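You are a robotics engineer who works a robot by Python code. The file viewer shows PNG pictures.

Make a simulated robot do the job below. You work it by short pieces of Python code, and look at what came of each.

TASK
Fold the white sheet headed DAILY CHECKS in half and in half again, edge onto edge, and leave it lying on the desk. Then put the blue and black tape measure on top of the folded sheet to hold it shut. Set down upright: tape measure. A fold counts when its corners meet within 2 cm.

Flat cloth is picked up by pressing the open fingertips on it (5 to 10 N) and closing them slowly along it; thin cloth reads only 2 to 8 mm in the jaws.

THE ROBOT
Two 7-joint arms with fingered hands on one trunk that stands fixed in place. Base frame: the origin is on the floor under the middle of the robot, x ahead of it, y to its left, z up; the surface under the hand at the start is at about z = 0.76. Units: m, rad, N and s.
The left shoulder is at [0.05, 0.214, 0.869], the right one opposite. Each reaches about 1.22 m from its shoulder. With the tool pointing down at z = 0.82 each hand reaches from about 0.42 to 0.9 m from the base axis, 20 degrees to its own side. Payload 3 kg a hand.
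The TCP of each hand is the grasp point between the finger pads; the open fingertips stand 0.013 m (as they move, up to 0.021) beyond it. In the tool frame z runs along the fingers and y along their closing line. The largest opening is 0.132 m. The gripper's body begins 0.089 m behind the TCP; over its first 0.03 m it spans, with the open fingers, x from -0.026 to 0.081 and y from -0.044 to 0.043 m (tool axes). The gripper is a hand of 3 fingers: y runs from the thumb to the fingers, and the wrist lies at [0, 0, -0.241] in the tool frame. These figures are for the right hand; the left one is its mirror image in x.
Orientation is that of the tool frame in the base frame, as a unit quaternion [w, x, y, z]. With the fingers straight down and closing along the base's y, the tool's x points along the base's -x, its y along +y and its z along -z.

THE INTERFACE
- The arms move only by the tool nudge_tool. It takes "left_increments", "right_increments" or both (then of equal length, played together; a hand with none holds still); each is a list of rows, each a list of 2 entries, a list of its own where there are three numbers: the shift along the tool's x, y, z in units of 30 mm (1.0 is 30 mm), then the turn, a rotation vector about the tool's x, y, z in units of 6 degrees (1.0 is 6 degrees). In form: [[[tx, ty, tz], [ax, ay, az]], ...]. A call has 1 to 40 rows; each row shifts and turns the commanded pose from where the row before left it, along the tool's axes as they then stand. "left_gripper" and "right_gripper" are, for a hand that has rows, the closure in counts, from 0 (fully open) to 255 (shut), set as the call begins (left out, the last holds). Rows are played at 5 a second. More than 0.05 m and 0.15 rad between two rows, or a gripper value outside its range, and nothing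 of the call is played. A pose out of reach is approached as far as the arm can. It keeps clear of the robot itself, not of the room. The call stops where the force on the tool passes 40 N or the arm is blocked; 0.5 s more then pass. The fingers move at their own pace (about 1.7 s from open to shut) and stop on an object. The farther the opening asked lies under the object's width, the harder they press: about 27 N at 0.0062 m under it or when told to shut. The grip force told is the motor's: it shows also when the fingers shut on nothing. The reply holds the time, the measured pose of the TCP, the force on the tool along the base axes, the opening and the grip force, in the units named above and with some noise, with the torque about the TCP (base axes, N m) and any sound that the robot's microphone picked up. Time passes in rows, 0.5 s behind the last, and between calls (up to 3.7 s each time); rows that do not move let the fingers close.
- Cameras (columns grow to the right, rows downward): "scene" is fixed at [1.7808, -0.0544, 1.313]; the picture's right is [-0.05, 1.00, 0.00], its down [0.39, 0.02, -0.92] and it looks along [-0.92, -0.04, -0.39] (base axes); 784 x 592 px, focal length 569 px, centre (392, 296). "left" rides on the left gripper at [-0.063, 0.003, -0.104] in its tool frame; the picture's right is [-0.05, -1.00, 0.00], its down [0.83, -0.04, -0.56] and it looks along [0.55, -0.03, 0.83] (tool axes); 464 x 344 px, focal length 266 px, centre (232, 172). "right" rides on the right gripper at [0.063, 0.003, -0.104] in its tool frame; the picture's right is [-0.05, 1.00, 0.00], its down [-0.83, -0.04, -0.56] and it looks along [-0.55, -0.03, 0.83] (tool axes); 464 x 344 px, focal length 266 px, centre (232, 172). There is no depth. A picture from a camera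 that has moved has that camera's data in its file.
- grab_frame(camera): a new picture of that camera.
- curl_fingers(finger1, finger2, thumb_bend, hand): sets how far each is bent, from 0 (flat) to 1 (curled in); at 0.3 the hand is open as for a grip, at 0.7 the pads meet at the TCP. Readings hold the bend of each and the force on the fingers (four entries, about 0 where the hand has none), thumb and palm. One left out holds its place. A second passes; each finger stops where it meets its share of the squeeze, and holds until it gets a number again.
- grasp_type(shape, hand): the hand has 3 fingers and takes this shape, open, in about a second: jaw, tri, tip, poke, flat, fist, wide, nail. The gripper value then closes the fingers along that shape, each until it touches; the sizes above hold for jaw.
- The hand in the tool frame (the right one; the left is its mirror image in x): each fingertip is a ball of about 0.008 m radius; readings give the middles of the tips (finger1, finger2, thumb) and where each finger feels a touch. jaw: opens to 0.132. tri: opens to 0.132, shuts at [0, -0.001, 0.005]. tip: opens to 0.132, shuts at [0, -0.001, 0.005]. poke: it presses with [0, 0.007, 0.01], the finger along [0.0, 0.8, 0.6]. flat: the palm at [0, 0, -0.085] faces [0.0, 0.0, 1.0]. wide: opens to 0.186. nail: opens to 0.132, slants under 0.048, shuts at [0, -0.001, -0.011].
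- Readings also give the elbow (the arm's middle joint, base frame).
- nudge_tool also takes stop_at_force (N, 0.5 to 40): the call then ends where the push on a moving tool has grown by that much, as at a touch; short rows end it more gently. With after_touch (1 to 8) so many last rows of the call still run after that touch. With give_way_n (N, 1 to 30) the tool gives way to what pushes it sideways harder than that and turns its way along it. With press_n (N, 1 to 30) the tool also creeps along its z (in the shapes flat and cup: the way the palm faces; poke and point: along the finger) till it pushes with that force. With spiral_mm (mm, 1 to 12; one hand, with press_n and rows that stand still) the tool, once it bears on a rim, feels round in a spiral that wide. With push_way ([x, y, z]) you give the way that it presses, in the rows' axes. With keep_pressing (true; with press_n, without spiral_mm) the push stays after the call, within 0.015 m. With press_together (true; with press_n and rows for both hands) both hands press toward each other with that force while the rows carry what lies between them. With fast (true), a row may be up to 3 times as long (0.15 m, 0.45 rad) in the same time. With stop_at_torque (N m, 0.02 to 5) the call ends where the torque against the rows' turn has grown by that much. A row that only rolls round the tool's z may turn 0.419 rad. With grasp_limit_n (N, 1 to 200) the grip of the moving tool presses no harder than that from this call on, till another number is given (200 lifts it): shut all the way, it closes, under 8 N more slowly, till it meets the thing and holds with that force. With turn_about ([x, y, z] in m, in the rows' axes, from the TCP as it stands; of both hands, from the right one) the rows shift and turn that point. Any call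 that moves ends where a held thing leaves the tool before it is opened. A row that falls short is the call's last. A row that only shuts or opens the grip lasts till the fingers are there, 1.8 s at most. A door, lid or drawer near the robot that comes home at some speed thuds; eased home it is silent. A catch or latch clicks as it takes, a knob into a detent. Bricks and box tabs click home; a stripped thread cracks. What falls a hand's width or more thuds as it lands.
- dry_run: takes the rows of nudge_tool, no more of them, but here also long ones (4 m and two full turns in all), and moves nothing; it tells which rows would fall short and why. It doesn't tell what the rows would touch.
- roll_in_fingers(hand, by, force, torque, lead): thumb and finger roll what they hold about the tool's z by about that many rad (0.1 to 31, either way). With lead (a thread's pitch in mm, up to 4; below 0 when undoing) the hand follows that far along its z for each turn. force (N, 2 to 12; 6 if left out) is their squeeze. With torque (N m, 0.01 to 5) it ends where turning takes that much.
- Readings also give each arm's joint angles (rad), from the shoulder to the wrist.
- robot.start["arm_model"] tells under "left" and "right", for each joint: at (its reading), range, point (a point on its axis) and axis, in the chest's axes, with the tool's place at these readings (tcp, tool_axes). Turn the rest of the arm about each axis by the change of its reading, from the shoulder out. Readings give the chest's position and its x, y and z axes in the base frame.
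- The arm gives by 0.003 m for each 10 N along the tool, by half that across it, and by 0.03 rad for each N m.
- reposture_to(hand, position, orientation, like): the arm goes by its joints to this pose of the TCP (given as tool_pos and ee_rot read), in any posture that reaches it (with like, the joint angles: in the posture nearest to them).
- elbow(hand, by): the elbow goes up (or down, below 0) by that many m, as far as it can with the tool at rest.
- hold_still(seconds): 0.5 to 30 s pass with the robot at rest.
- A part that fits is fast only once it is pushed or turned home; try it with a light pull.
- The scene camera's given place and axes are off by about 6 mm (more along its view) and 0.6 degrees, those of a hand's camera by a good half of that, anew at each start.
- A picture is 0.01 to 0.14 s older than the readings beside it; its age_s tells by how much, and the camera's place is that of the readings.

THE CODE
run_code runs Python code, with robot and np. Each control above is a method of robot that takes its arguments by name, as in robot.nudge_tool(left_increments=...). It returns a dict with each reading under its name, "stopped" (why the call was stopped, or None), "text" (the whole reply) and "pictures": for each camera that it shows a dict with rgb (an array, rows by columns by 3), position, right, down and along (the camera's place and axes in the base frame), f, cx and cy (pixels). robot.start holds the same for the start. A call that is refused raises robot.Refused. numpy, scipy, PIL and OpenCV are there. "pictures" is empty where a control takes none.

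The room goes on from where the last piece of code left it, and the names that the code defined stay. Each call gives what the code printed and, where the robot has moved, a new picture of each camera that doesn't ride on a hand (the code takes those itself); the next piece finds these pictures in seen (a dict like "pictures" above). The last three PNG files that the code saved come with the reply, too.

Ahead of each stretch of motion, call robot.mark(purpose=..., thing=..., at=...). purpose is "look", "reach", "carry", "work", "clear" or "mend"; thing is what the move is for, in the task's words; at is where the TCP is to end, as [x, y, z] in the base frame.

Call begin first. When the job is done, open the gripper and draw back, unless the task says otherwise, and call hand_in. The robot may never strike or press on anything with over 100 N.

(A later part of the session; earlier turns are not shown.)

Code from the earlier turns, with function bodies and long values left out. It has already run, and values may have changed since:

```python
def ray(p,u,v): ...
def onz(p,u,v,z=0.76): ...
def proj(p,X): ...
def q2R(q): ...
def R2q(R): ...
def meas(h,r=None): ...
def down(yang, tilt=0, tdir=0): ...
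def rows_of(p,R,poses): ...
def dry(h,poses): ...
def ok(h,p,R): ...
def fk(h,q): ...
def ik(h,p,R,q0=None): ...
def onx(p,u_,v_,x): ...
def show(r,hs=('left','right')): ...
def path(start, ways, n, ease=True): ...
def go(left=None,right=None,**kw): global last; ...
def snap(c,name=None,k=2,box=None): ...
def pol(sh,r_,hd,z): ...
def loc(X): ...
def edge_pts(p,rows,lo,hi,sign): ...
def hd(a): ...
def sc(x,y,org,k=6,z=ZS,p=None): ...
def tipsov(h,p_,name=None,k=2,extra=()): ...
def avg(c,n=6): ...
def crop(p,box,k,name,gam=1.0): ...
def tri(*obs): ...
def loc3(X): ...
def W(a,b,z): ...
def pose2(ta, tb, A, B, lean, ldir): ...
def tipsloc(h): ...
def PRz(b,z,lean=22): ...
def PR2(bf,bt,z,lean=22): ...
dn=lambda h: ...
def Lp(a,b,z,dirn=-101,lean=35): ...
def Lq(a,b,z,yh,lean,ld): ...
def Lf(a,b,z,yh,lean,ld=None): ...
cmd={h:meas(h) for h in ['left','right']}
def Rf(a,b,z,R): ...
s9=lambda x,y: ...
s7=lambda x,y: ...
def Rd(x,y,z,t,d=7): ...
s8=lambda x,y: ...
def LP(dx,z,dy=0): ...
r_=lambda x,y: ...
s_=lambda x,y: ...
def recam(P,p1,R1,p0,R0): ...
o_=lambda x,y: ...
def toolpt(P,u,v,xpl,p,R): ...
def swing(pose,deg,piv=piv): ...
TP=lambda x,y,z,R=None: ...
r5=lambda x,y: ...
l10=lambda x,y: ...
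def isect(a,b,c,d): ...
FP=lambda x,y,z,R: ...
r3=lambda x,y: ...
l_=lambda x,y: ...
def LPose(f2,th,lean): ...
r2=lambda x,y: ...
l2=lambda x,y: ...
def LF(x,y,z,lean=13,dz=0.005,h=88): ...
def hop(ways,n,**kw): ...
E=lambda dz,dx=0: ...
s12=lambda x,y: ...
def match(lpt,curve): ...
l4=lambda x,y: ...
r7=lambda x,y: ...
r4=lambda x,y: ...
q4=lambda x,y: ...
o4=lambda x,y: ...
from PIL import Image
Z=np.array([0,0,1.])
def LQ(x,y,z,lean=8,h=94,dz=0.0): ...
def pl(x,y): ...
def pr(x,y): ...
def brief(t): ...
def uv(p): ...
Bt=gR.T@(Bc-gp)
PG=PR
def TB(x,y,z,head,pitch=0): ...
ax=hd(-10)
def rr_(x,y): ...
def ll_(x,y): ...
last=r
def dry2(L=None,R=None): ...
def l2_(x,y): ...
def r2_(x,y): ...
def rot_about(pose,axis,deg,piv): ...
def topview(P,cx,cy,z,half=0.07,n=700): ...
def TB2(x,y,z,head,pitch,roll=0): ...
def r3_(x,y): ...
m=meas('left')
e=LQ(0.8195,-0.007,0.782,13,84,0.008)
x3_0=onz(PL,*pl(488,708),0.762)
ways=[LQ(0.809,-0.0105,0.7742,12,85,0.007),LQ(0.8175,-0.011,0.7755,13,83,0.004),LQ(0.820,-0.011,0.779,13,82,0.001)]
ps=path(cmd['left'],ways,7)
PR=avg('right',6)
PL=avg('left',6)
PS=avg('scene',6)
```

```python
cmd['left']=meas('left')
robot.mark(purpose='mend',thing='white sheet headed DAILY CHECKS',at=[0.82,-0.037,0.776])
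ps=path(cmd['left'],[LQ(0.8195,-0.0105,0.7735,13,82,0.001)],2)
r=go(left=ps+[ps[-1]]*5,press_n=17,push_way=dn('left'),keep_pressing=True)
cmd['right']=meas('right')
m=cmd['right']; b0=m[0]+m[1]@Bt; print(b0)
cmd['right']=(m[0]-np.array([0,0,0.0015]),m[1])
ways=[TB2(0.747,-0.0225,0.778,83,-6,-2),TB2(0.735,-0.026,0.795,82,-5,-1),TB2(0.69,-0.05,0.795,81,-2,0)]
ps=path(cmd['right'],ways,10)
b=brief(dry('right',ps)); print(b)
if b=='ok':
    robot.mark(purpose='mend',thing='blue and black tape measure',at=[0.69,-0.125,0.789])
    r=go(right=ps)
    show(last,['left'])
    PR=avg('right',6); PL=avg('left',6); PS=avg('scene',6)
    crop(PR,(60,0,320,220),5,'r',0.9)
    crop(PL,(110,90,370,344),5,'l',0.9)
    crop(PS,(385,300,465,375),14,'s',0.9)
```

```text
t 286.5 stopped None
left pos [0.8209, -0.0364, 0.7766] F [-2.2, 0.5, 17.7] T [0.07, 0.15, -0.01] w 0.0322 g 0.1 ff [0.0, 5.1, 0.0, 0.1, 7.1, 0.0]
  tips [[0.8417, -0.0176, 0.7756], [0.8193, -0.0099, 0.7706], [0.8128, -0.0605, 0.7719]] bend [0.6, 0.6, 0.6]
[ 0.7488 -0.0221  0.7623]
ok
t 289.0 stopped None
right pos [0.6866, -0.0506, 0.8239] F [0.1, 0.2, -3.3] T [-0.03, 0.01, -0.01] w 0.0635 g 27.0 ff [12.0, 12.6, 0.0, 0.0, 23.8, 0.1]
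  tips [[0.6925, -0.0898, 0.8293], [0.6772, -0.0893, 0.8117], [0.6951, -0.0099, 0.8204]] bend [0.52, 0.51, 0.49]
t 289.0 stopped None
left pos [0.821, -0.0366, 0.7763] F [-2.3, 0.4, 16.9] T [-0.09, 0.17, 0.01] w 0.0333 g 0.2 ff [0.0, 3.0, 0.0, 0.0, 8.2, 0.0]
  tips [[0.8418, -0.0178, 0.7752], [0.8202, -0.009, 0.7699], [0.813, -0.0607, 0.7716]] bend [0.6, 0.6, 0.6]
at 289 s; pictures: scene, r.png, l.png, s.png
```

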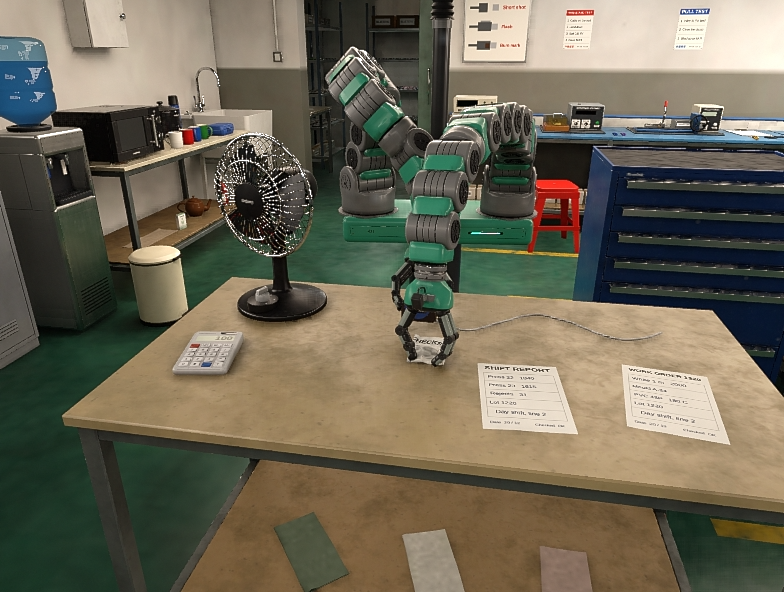

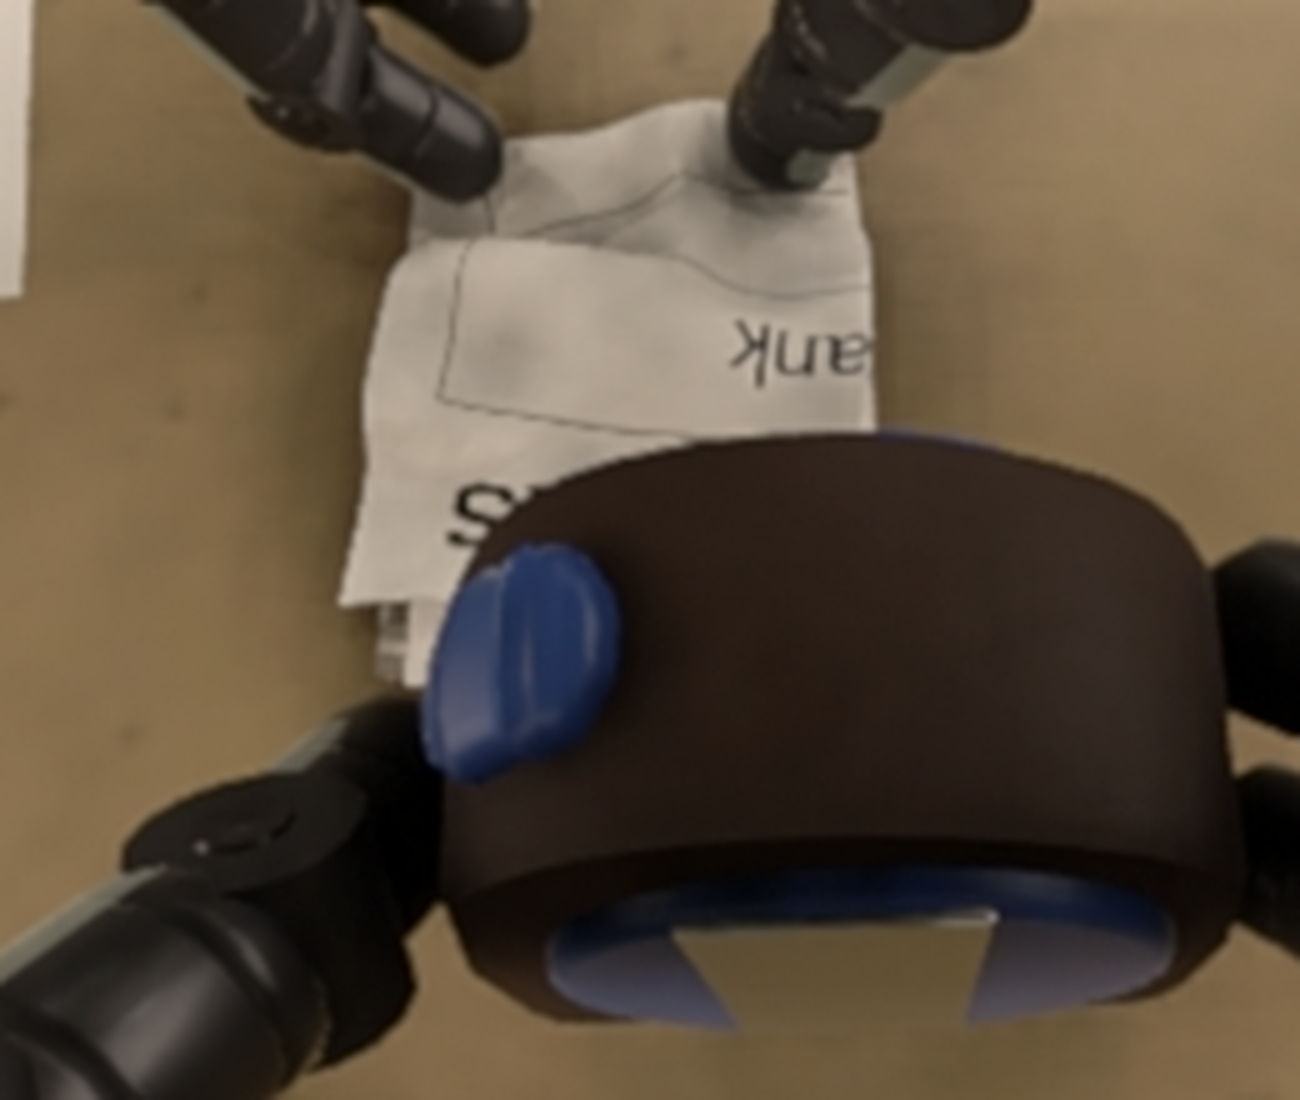

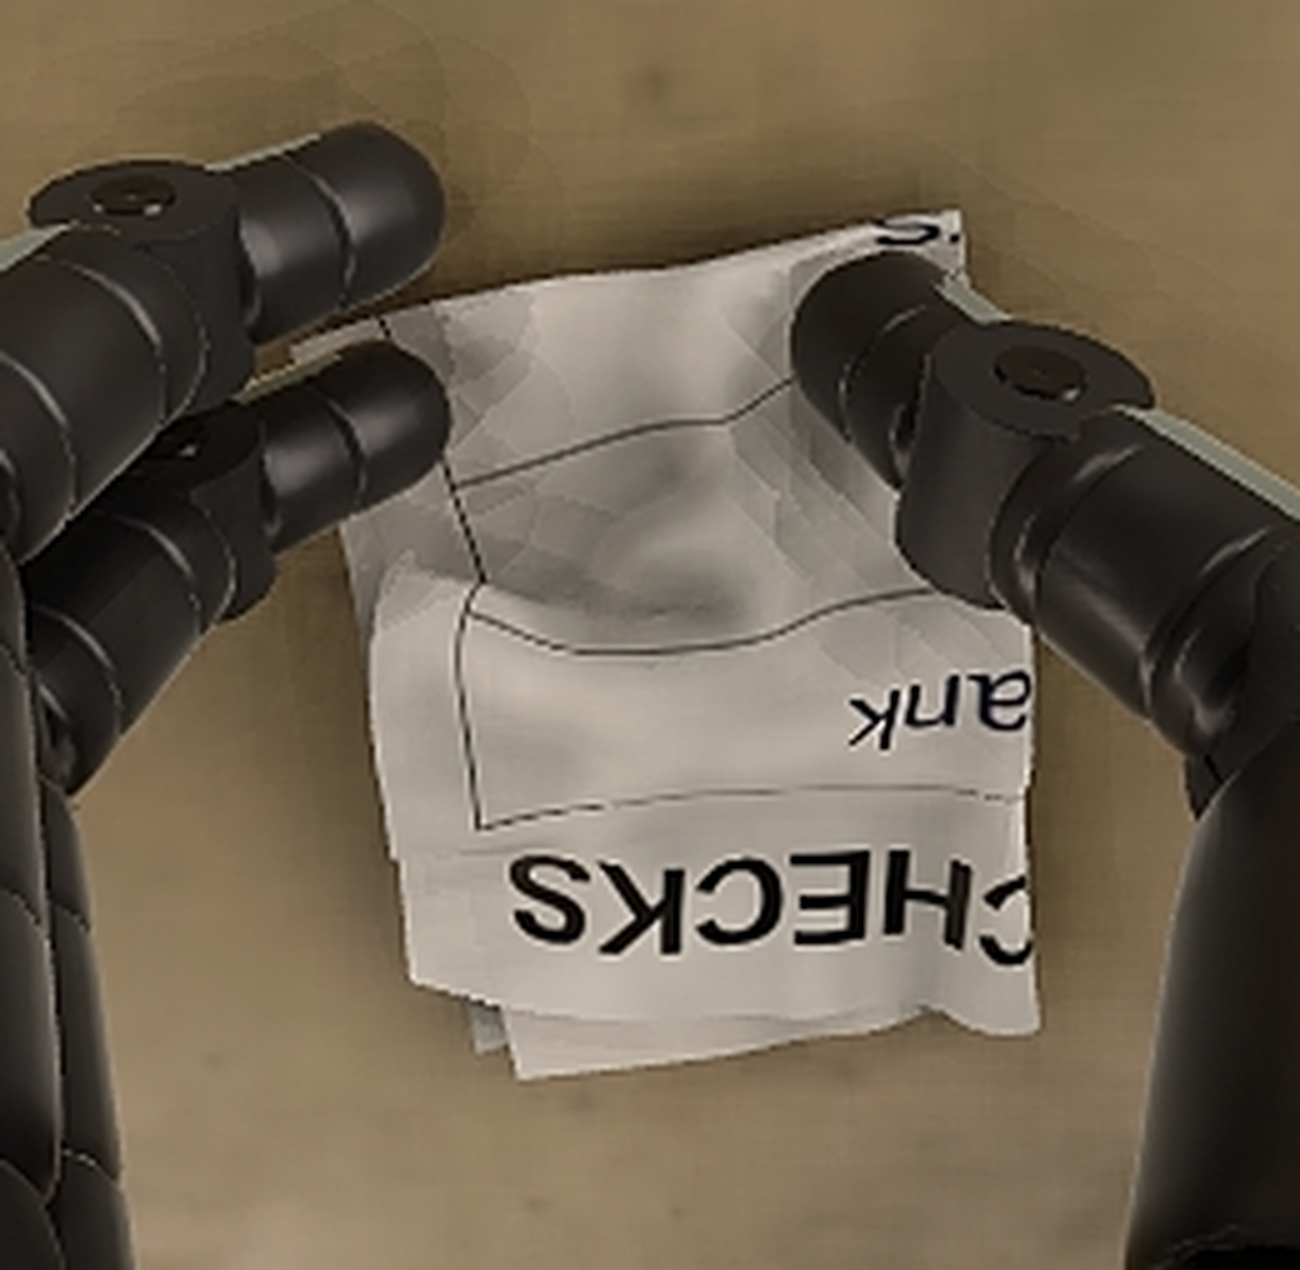

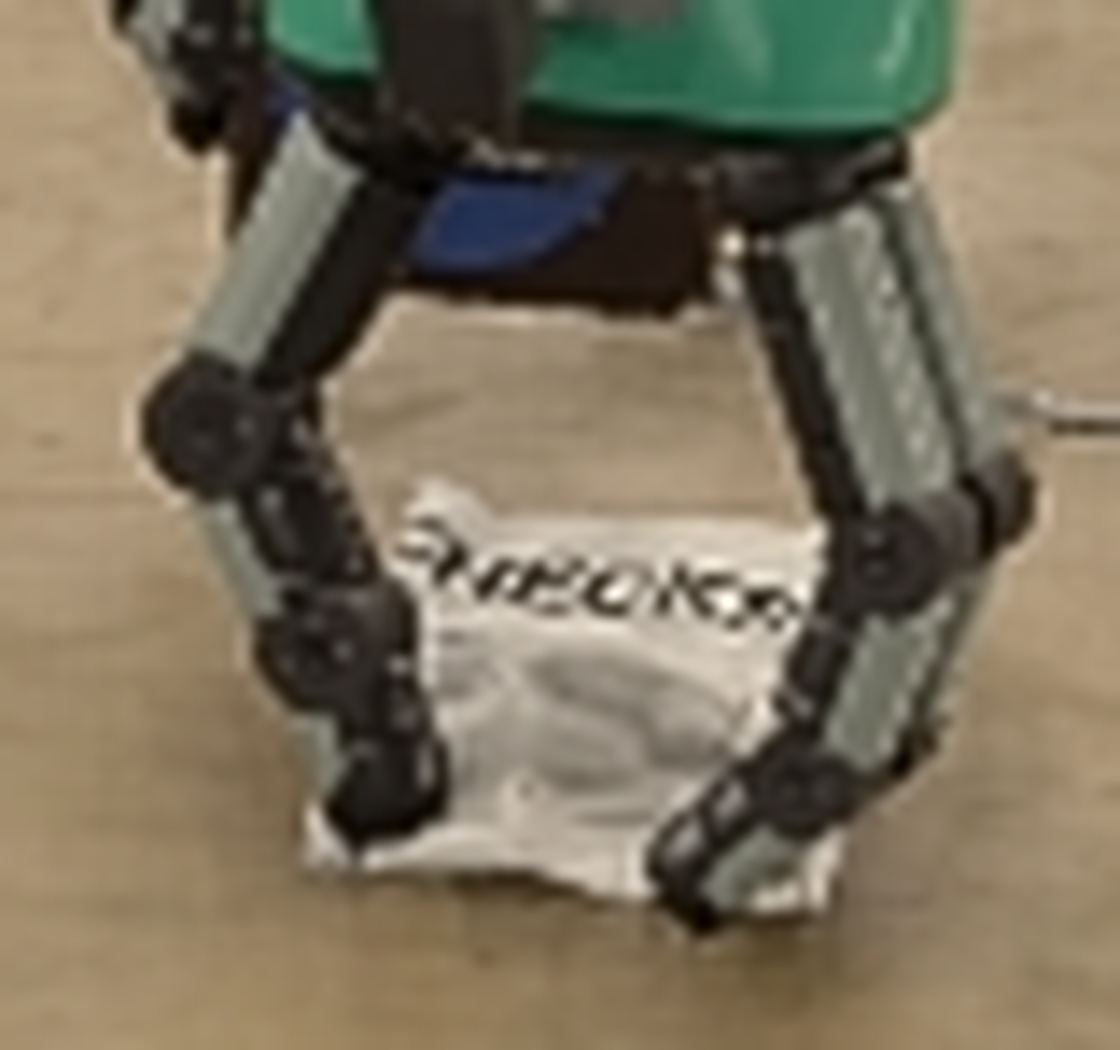

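```python
def r4_(x,y): return (60+x/5,y/5)
for nm,A1,A2 in [('outer',(339,606),(412,981)),('inner',(406,686),(518,1080)),('foot',(378,680),(477,1053)),('x3',(440,399),(479,829)),('x2',(465,255),(470,614)),('x1',(496,236),(457,486))]:
    q_=tri((PR,*r4_(*A1)),(PL,*pl(*A2))); print(nm,q_[0].round(4),np.round(q_[1],1).tolist())
crop(PR,(115,100,165,150),20,'r',0.9)
crop(PL,(180,270,240,320),20,'l',0.9)
PL_free=PL; PR_free=PR
```

```text
outer [0.7493 0.013  0.7683] [[4.1, 0.4], [-4.4, 1.9]]
inner [0.7338 0.0041 0.7711] [[3.6, 0.2], [-3.7, 1.6]]
foot [0.7367 0.0087 0.7686] [[3.6, 0.2], [-3.7, 1.6]]
x3 [ 0.7743 -0.0063  0.7768] [[3.2, 0.3], [-4.0, 1.5]]
x2 [ 0.7986 -0.013   0.7759] [[4.3, 0.4], [-5.9, 2.0]]
x1 [ 0.8091 -0.0153  0.7675] [[2.7, 0.2], [-3.8, 1.2]]
at 289 s; pictures: r.png, l.png
```

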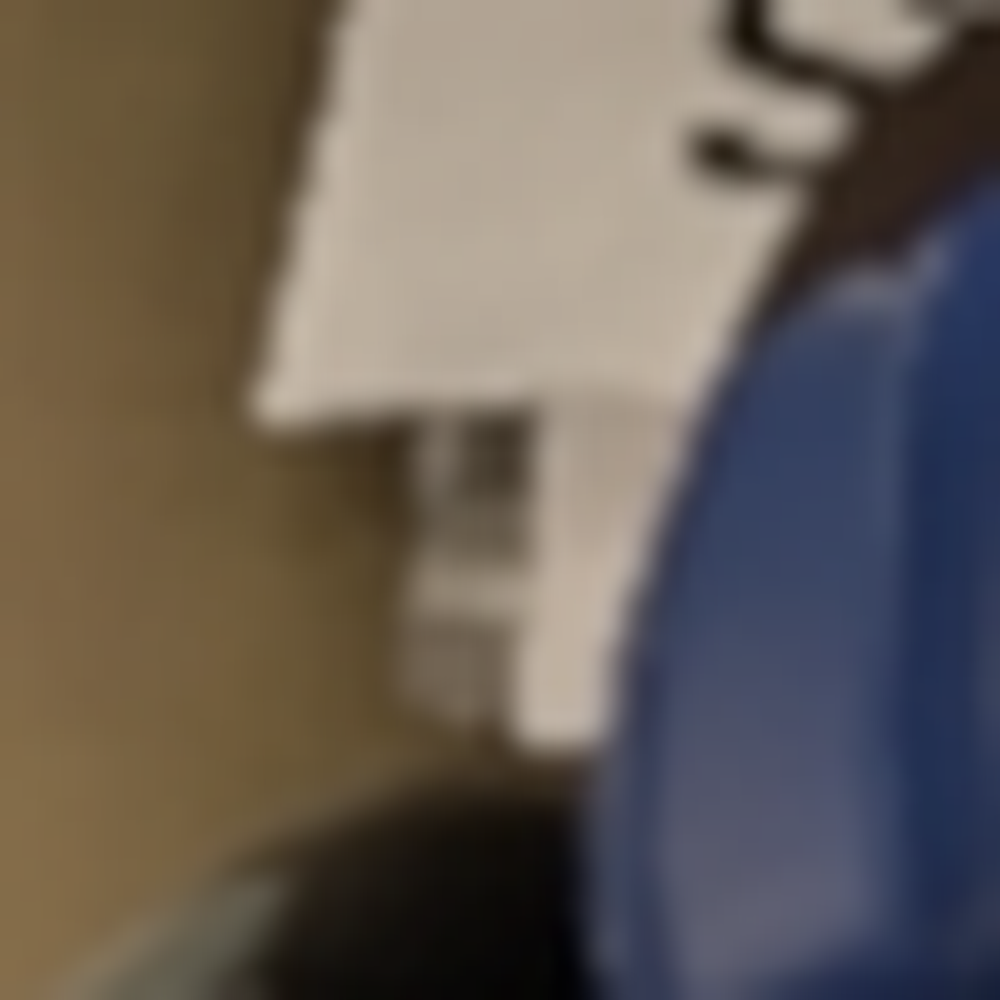

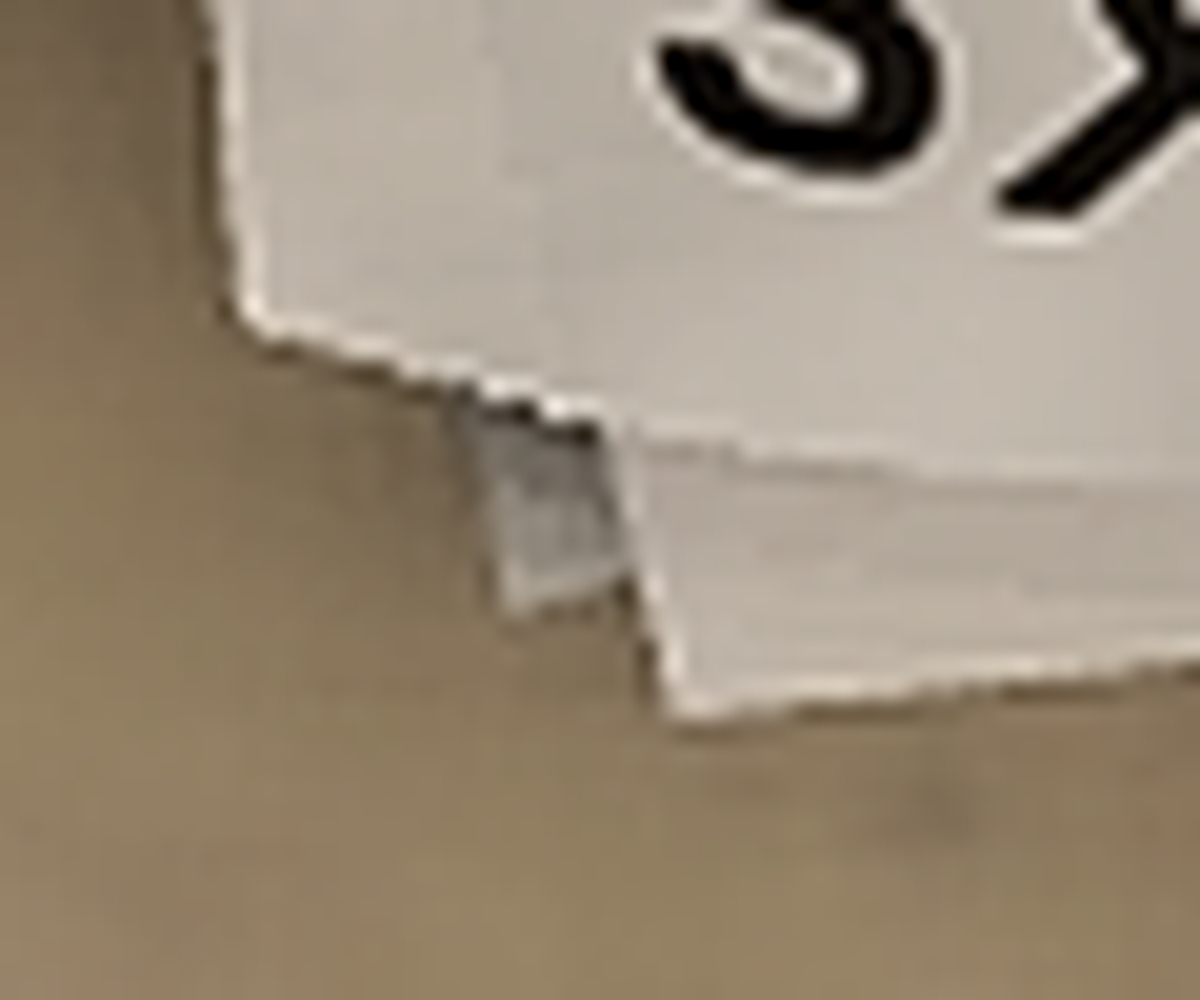

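```python
cmd['right']=meas('right')
ps=path(cmd['right'],[TB2(0.688,-0.105,0.785,80,0,0),TB2(0.688,-0.125,0.767,80,0.5,0)],5)
ps2=path(ps[-1],[TB2(0.688,-0.125,0.758,80,0.5,0)],4)
b=brief(dry('right',ps+ps2)); print(b)
if b=='ok':
    r=go(right=ps)
    r=go(right=ps2,stop_at_force=4)
    m=meas('right'); PARK=m; print('B',(m[0]+m[1]@Bt).round(4))
    PR=avg('right',4); crop(PR,(0,0,464,344),2,'r',0.9)
```

```text
ok
t 290.5 stopped None
right pos [0.6855, -0.1263, 0.7982] F [0.7, -0.2, -1.8] T [-0.01, -0.02, -0.01] w 0.0633 g 27.0 ff [11.9, 12.5, 0.1, 0.1, 23.6, 0.1]
  tips [[0.6912, -0.1657, 0.8025], [0.6749, -0.1646, 0.7859], [0.6944, -0.0856, 0.795]] bend [0.52, 0.51, 0.49]
t 291.7 stopped stopped in row 4 (right hand): the force on the tool changed by as much as was asked; the commanded pose now lies on the row's line, as far along as the tool got
right pos [0.6849, -0.1259, 0.7943] F [0.4, -0.6, -1.0] T [-0.13, -0.02, 0.01] w 0.0633 g 27.1 ff [12.9, 12.5, 0.0, 0.1, 23.9, 0.1]
  tips [[0.6906, -0.164, 0.7995], [0.6742, -0.1643, 0.7822], [0.695, -0.0835, 0.7914]] bend [0.52, 0.51, 0.49]
B [ 0.6878 -0.1257  0.7654]
at 292 s; pictures: scene, r.png
```

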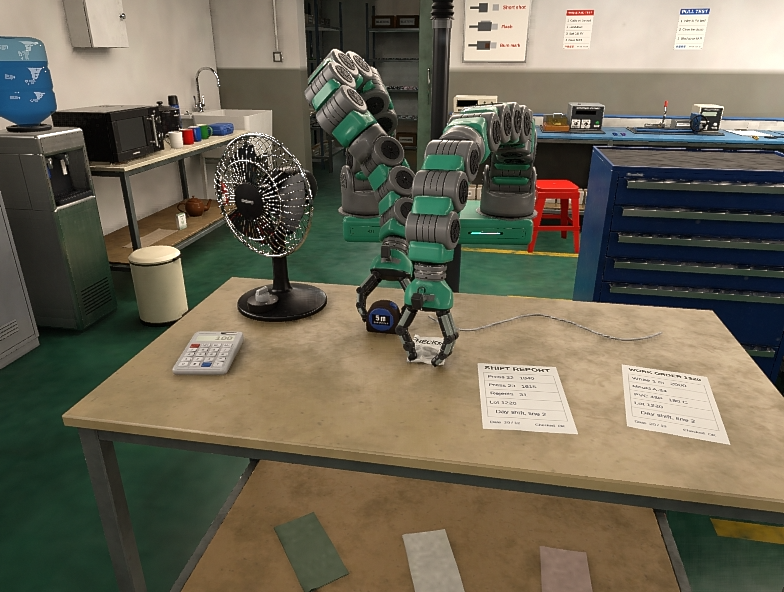

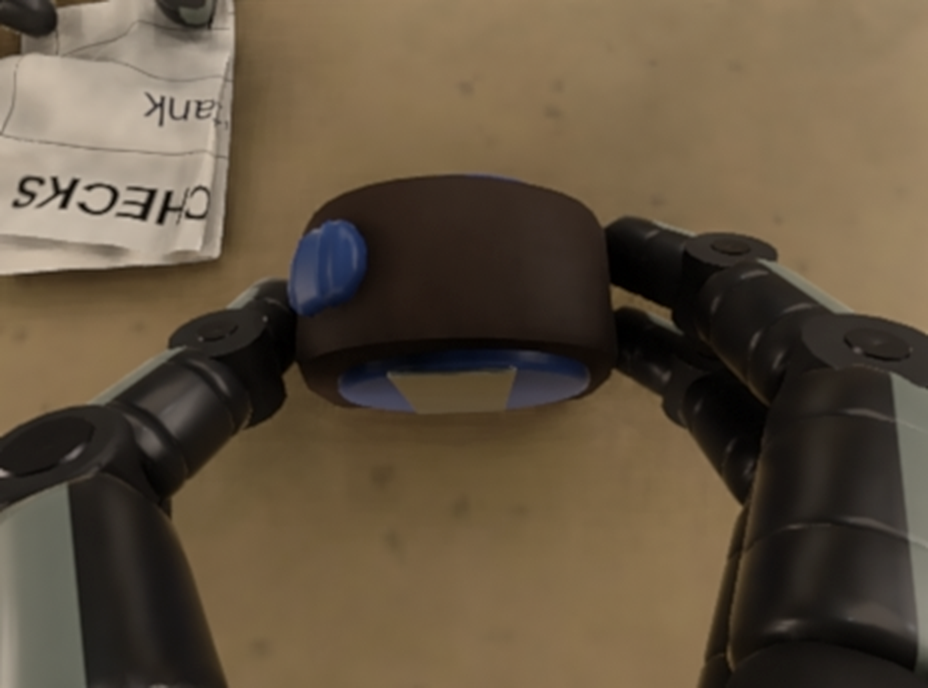

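```python
PS=avg('scene',6); crop(PS,(350,285,420,345),14,'s',0.7)
PR=avg('right',6)
A_=np.hstack([PG['rgb'][70:215,130:330],PR['rgb'][70:215,130:330]]).astype('uint8')
Image.fromarray((255*(A_/255.)**0.7).astype('uint8')).resize((1600,580),Image.BICUBIC).save('cmp.png')
m=meas('right'); print(np.round(m[1],3)); print(np.round(TB2(0,0,0,80,0.5,0)[1],3))
for p_ in [(0.70,-0.16,0.76),(0.709,-0.094,0.76)]: print(proj(PS,np.array(p_)))
```

```text
[[ 0.689 -0.164  0.706]
 [-0.108 -0.986 -0.123]
 [ 0.716  0.009 -0.698]]
[[ 0.683 -0.166  0.712]
 [-0.111 -0.986 -0.124]
 [ 0.722  0.006 -0.692]]
[367.2421 333.8745]
[397.9798 336.5022]
at 292 s; pictures: s.png, cmp.png
```

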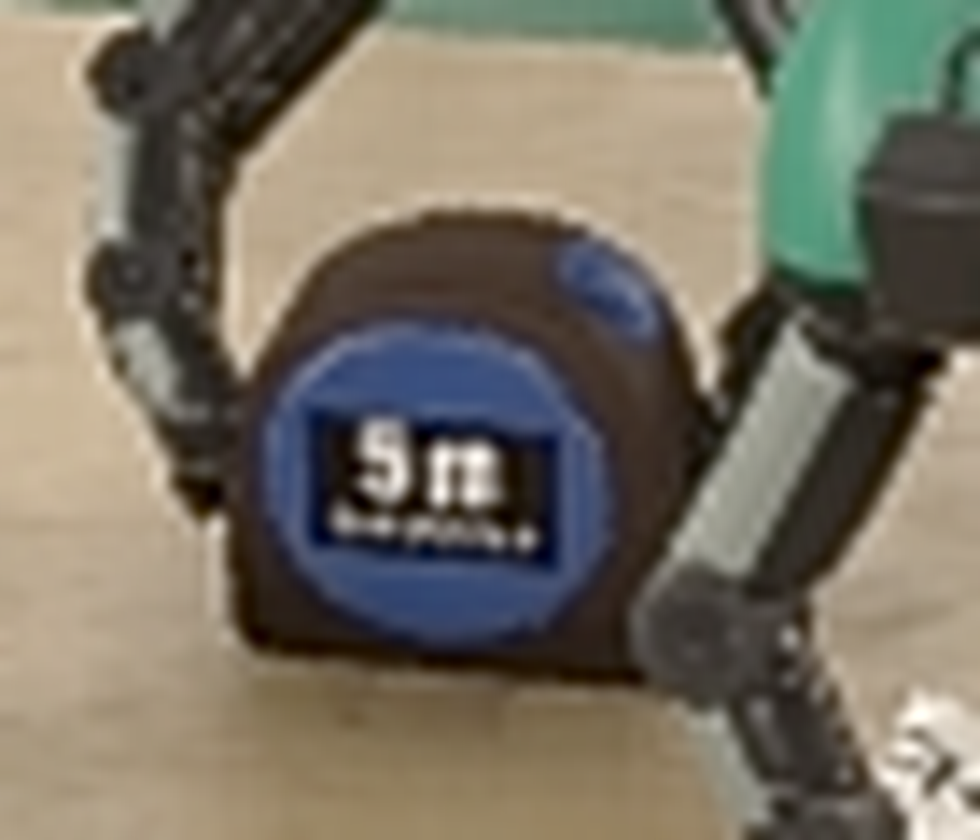

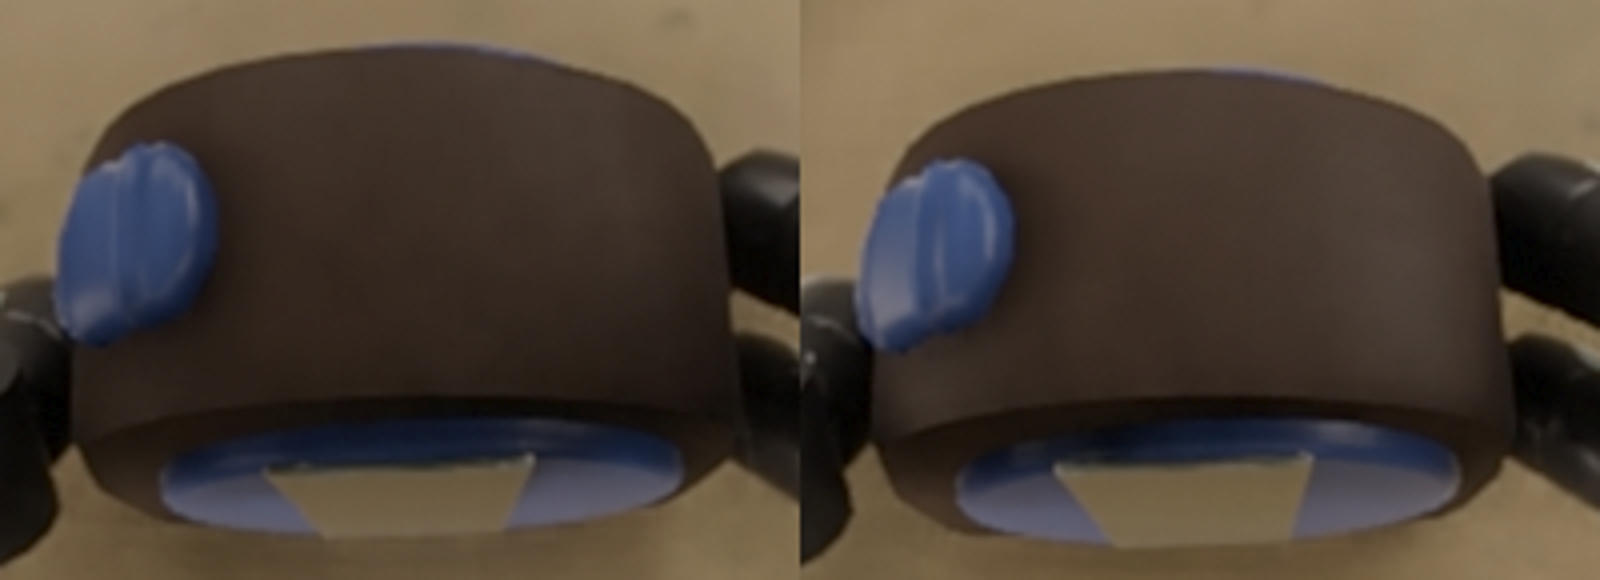

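```python
p0,R0=cmd['right']=meas('right'); PARK=(p0,R0)
ps=[(p0-np.array([0,0,0.0005]),R0)]*2+path((p0,R0),[(p0-0.025*ax+0.01*Z,R0),(p0-0.055*ax+0.028*Z+np.array([0,0.004,0]),R0)],4)
robot.mark(purpose='mend',thing='white sheet headed DAILY CHECKS',at=[0.765,0.004,0.78])
print(brief(dry('right',ps)))
r=go(right=ps,right_gripper=70)
Rth=down(-6,45,-6); TH=np.array([0,-0.0125,0.0045])
def TT(x,y,z,R_=None):
    R_=Rth if R_ is None else R_
    return (np.array([x,y,z])-R_@TH,R_)
ways=[(np.array([0.64,-0.06,0.835]),down(-70,50,-8)),(np.array([0.69,-0.005,0.825]),down(-28,48,-6)),TT(0.745,0.006,0.795)]
ps=path(cmd['right'],ways,14)
b=brief(dry('right',ps+[TT(0.762,0.006,0.785),TT(0.762,0.006,0.769)])); print(b)
```

```text
ok
t 294.6 stopped None
right pos [0.6314, -0.1134, 0.8212] F [0.4, 0.3, 0.8] T [0.0, -0.03, 0.0] w 0.0931 g 0.0 ff [0.0, 0.0, 0.0, 0.0, 0.0, 0.1]
  tips [[0.6341, -0.1703, 0.8263], [0.6176, -0.1666, 0.8091], [0.6424, -0.0575, 0.8183]] bend [0.41, 0.41, 0.42]
 row 11, 15 (row 11: the arm would meet the other arm; short by 0.009 m and 0.07 rad; no clear posture reaches the last pose from here; it does with the tool turned by [0.1
at 295 s; pictures: scene
```

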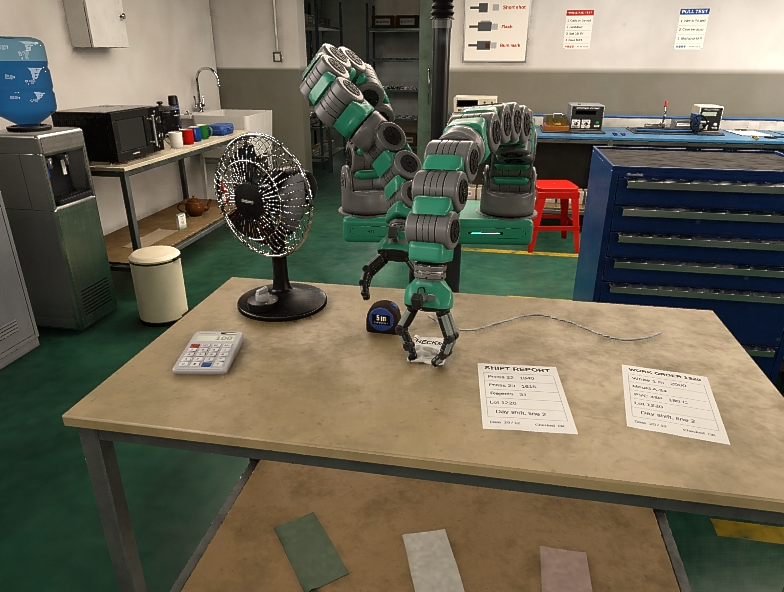

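```python
for hh in (4,10):
    Rth=down(hh,45,hh)
    ways=[(np.array([0.64,-0.065,0.832]),down(-62,50,-3)),(np.array([0.69,-0.015,0.818]),down(hh-22,48,hh-1)),TT(0.735,0.003,0.792)]
    ps=path(cmd['right'],ways,14)
    b=brief(dry('right',ps)); print(hh,b)
    if b=='ok': break
if b=='ok':
    r=go(right=ps,right_gripper=236,grasp_limit_n=20)
    print(r['right_fingertips'])
    PR=avg('right',6); PL=avg('left',6)
    crop(PR,(130,20,350,250),6,'r',0.9)
    crop(PL,(110,90,370,344),5,'l',0.9)
```

```text
4  row 14 (row 14: the arm would meet the other arm; short by 0.008 m and 0.052 rad; another posture of the arm reaches the last pose)
10 ok
Traceback (most recent call last):
  File "code171", line 8, in <module>
    r=go(right=ps,right_gripper=236,grasp_limit_n=20)
  File "code6", line 23, in go
    r=robot.nudge_tool(**a,**kw); last=r
Refused: row 5 steps farther than a row can; nothing moved
at 295 s; pictures: scene
```

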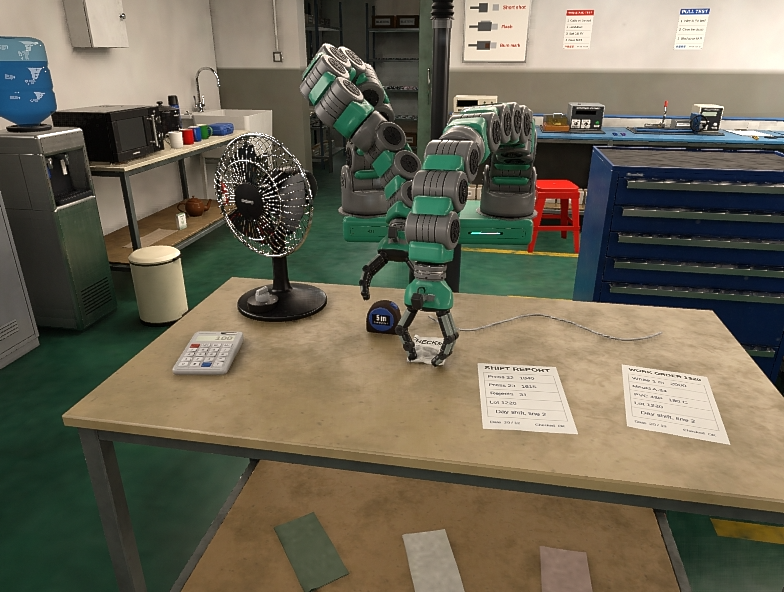

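```python
ps=path(cmd['right'],ways,17)
b=brief(dry('right',ps)); print(b)
if b=='ok':
    r=go(right=ps,right_gripper=236,grasp_limit_n=20)
    print(r['right_fingertips'])
    PR=avg('right',6); PL=avg('left',6)
    crop(PR,(130,20,350,250),6,'r',0.9)
    crop(PL,(110,90,370,344),5,'l',0.9)
```

```text
ok
t 298.7 stopped None
right pos [0.739, 0.0039, 0.8032] F [0.6, 0.2, 0.1] T [0.01, 0.03, -0.05] w 0.0096 g 0.0 ff [0.0, 0.0, 0.0, 0.0, 0.0, 0.0]
  tips [[0.7496, 0.0173, 0.8087], [0.7533, -0.0057, 0.8089], [0.7317, 0.0026, 0.7903]] bend [0.67, 0.67, 0.67]
[[0.0114, 0.0129, 0.0053], [-0.0119, 0.0128, 0.0048], [-0.0001, -0.0144, 0.0038]]
at 299 s; pictures: scene, r.png, l.png
```

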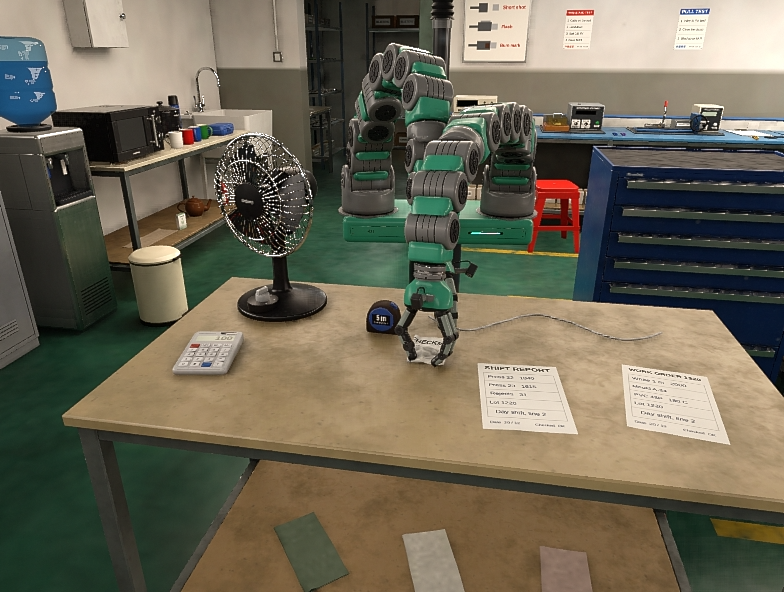

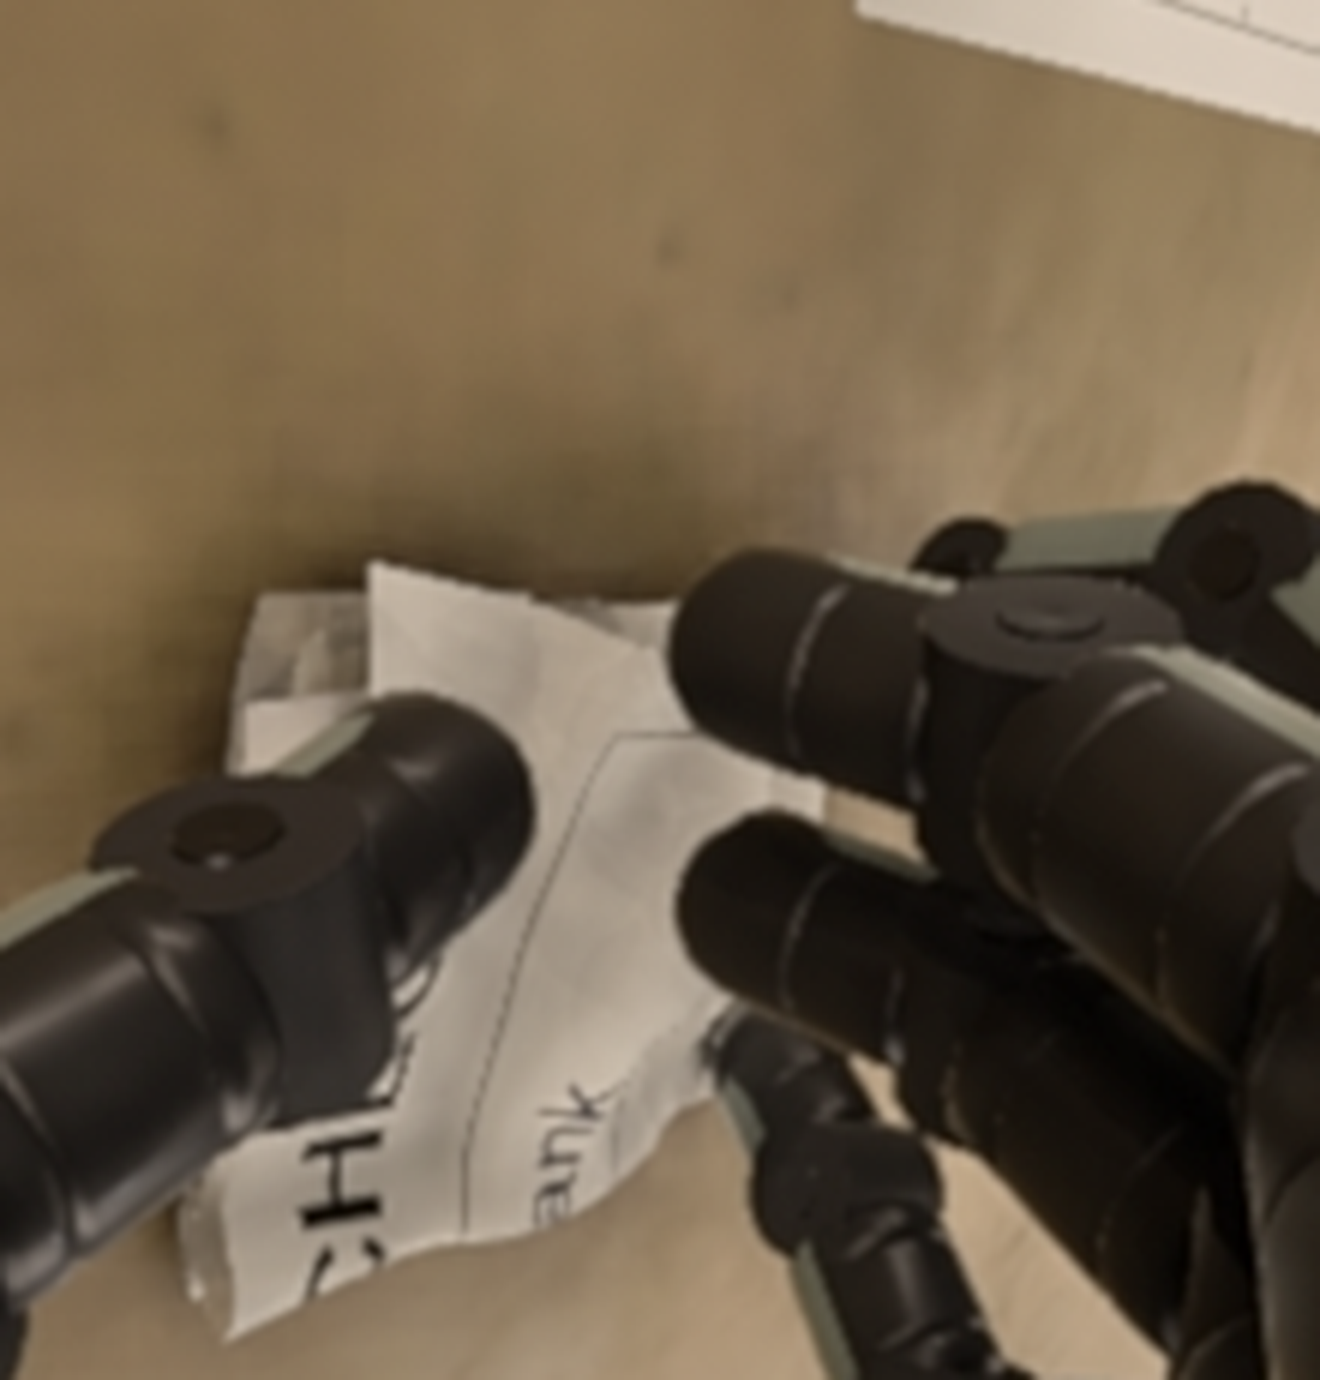

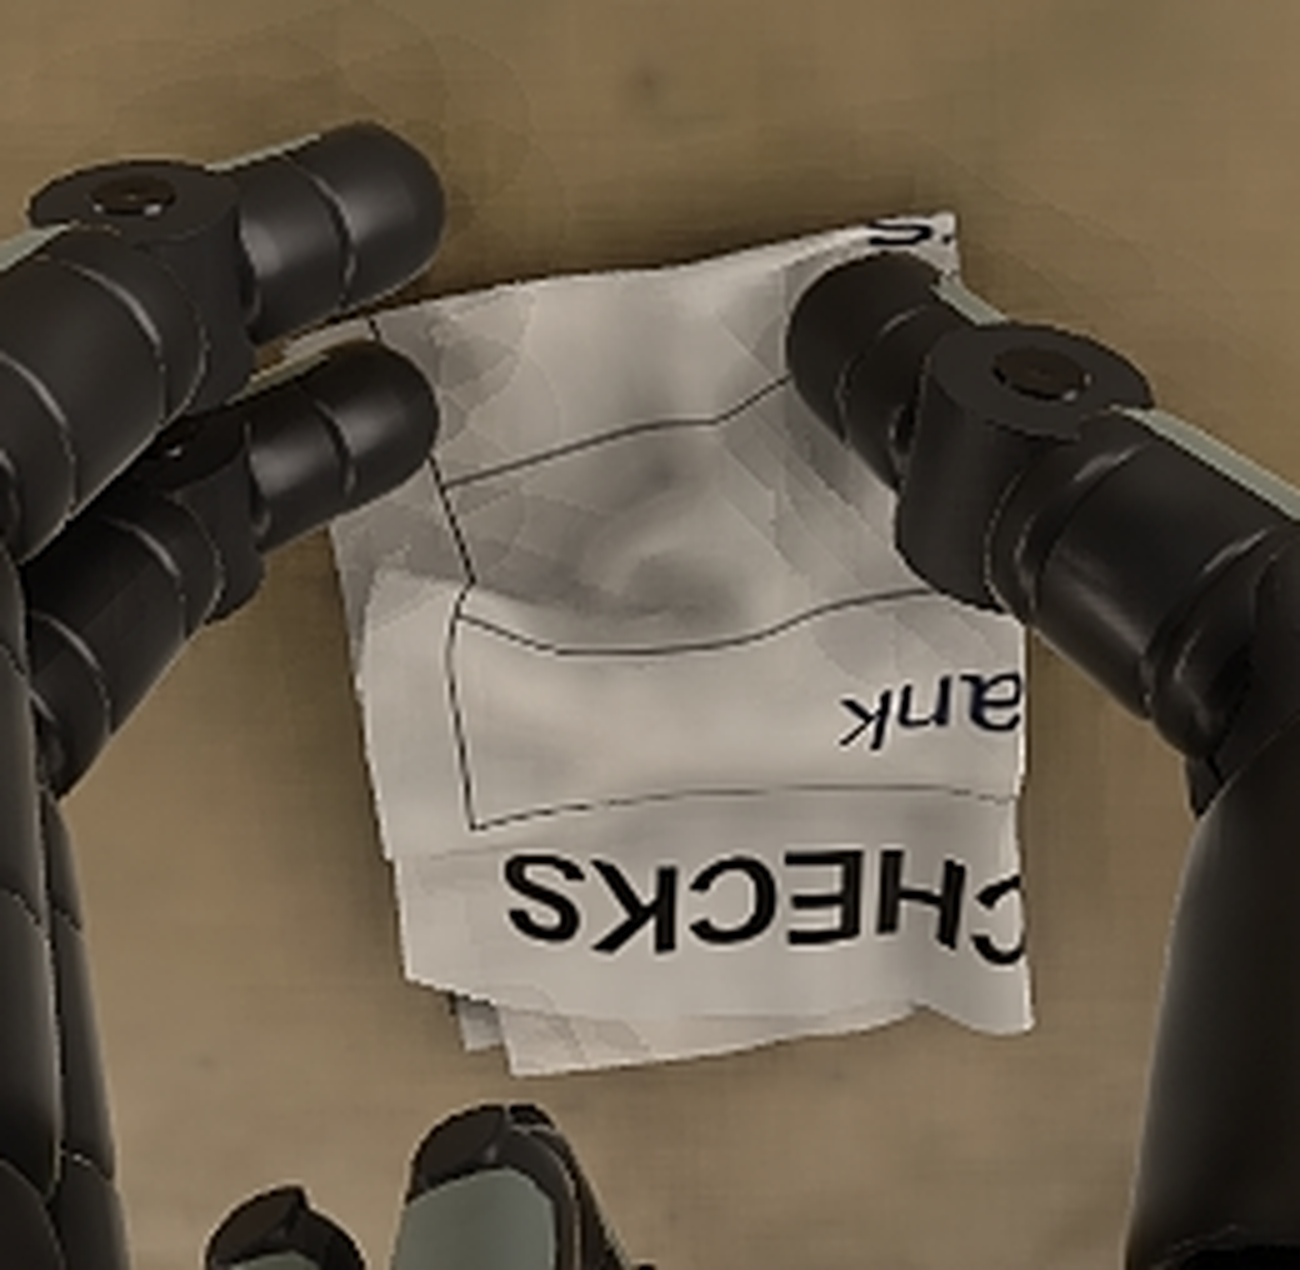

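```python
def pr(x,y): return (130+x/6,20+y/6)
for nm,A1,A2 in [('outer',(339,606),(371,561)),('inner',(406,686),(246,702)),('foot',(378,680),(258,594)),('x3',(440,399),(615,736))]:
    q_=tri((PR_free,*r4_(*A1)),(PR,*pr(*A2))); print(nm,q_[0].round(4),np.round(q_[1],1).tolist())
TH=np.array([0,-0.0144,0.004]); cmd['right']=meas('right')
ways=[TT(0.754,0.005,0.785),TT(0.7615,0.0055,0.778),TT(0.761,0.0055,0.7705)]
ps=path(cmd['right'],ways,8)
print(brief(dry('right',ps)))
```

```text
outer [0.7496 0.0163 0.764 ] [[1.9, 3.4], [4.9, -1.1]]
inner [0.7335 0.0069 0.7674] [[1.6, 3.4], [5.0, -1.0]]
foot [0.7397 0.0135 0.7596] [[1.3, 2.6], [3.9, -0.8]]
x3 [ 0.7758 -0.0039  0.7714] [[2.1, 3.5], [4.2, -1.0]]
ok
at 299 s; pictures: scene
```

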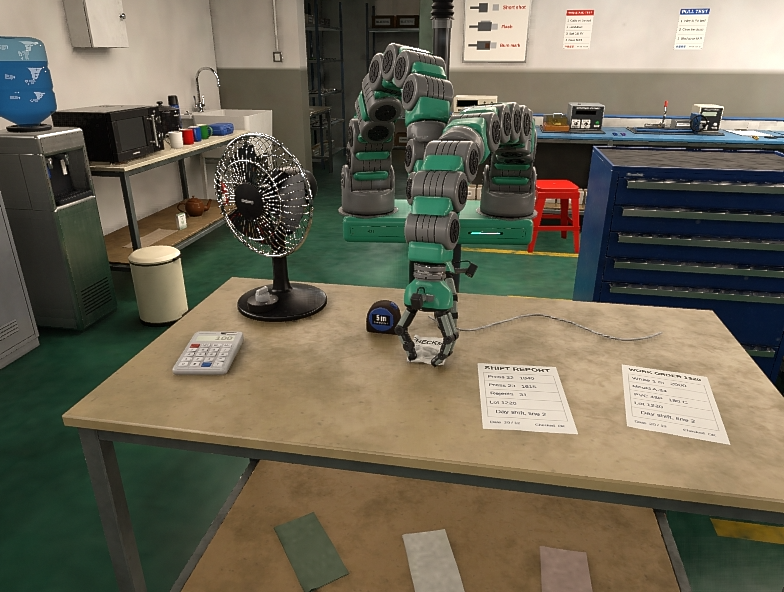

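```python
Rth=down(11,41,11)
ways=[TT(0.754,0.005,0.785),TT(0.7615,0.0055,0.778),TT(0.761,0.0055,0.7705)]
ps=path(cmd['right'],ways,8)
b=brief(dry('right',ps)); print(b)
if b=='ok':
    r=go(right=ps)
    r=go(right=[cmd['right']]*6,press_n=6,push_way=dn('right'),keep_pressing=True)
    print(r.get('right_mean force'),r.get('right_touch')); show(r,['left'])
    PR=avg('right',6); PL=avg('left',6)
    crop(PR,(130,20,350,250),6,'r',0.9)
    crop(PL,(110,90,370,344),5,'l',0.9)
```

```text
ok
t 301.1 stopped None
right pos [0.7697, 0.0079, 0.7835] F [1.3, 0.4, 0.2] T [-0.01, 0.02, 0.0] w 0.0095 g 0.1 ff [0.1, 0.1, 0.0, 0.0, 0.0, 0.0]
  tips [[0.7805, 0.0216, 0.788], [0.7845, -0.0014, 0.7883], [0.7615, 0.0063, 0.7712]] bend [0.67, 0.67, 0.67]
t 302.9 stopped None
right pos [0.771, 0.0071, 0.7783] F [0.1, -0.4, 5.6] T [-0.08, -0.01, -0.02] w 0.0097 g 0.0 ff [0.0, 0.0, 0.0, 0.1, 0.0, 0.0]
  tips [[0.7818, 0.0208, 0.7829], [0.7858, -0.0022, 0.7831], [0.7644, 0.0059, 0.7676]] bend [0.67, 0.67, 0.67]
[-0.64, -0.54, 3.58] None
t 302.9 stopped None
left pos [0.8211, -0.0357, 0.7757] F [1.5, -0.2, 16.0] T [0.13, 0.06, -0.01] w 0.0337 g 0.1 ff [0.0, 4.7, 0.0, 0.0, 5.8, 0.0]
  tips [[0.8418, -0.0168, 0.7748], [0.8208, -0.0084, 0.7695], [0.8128, -0.0598, 0.7708]] bend [0.6, 0.6, 0.6]
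at 303 s; pictures: scene, r.png, l.png
```

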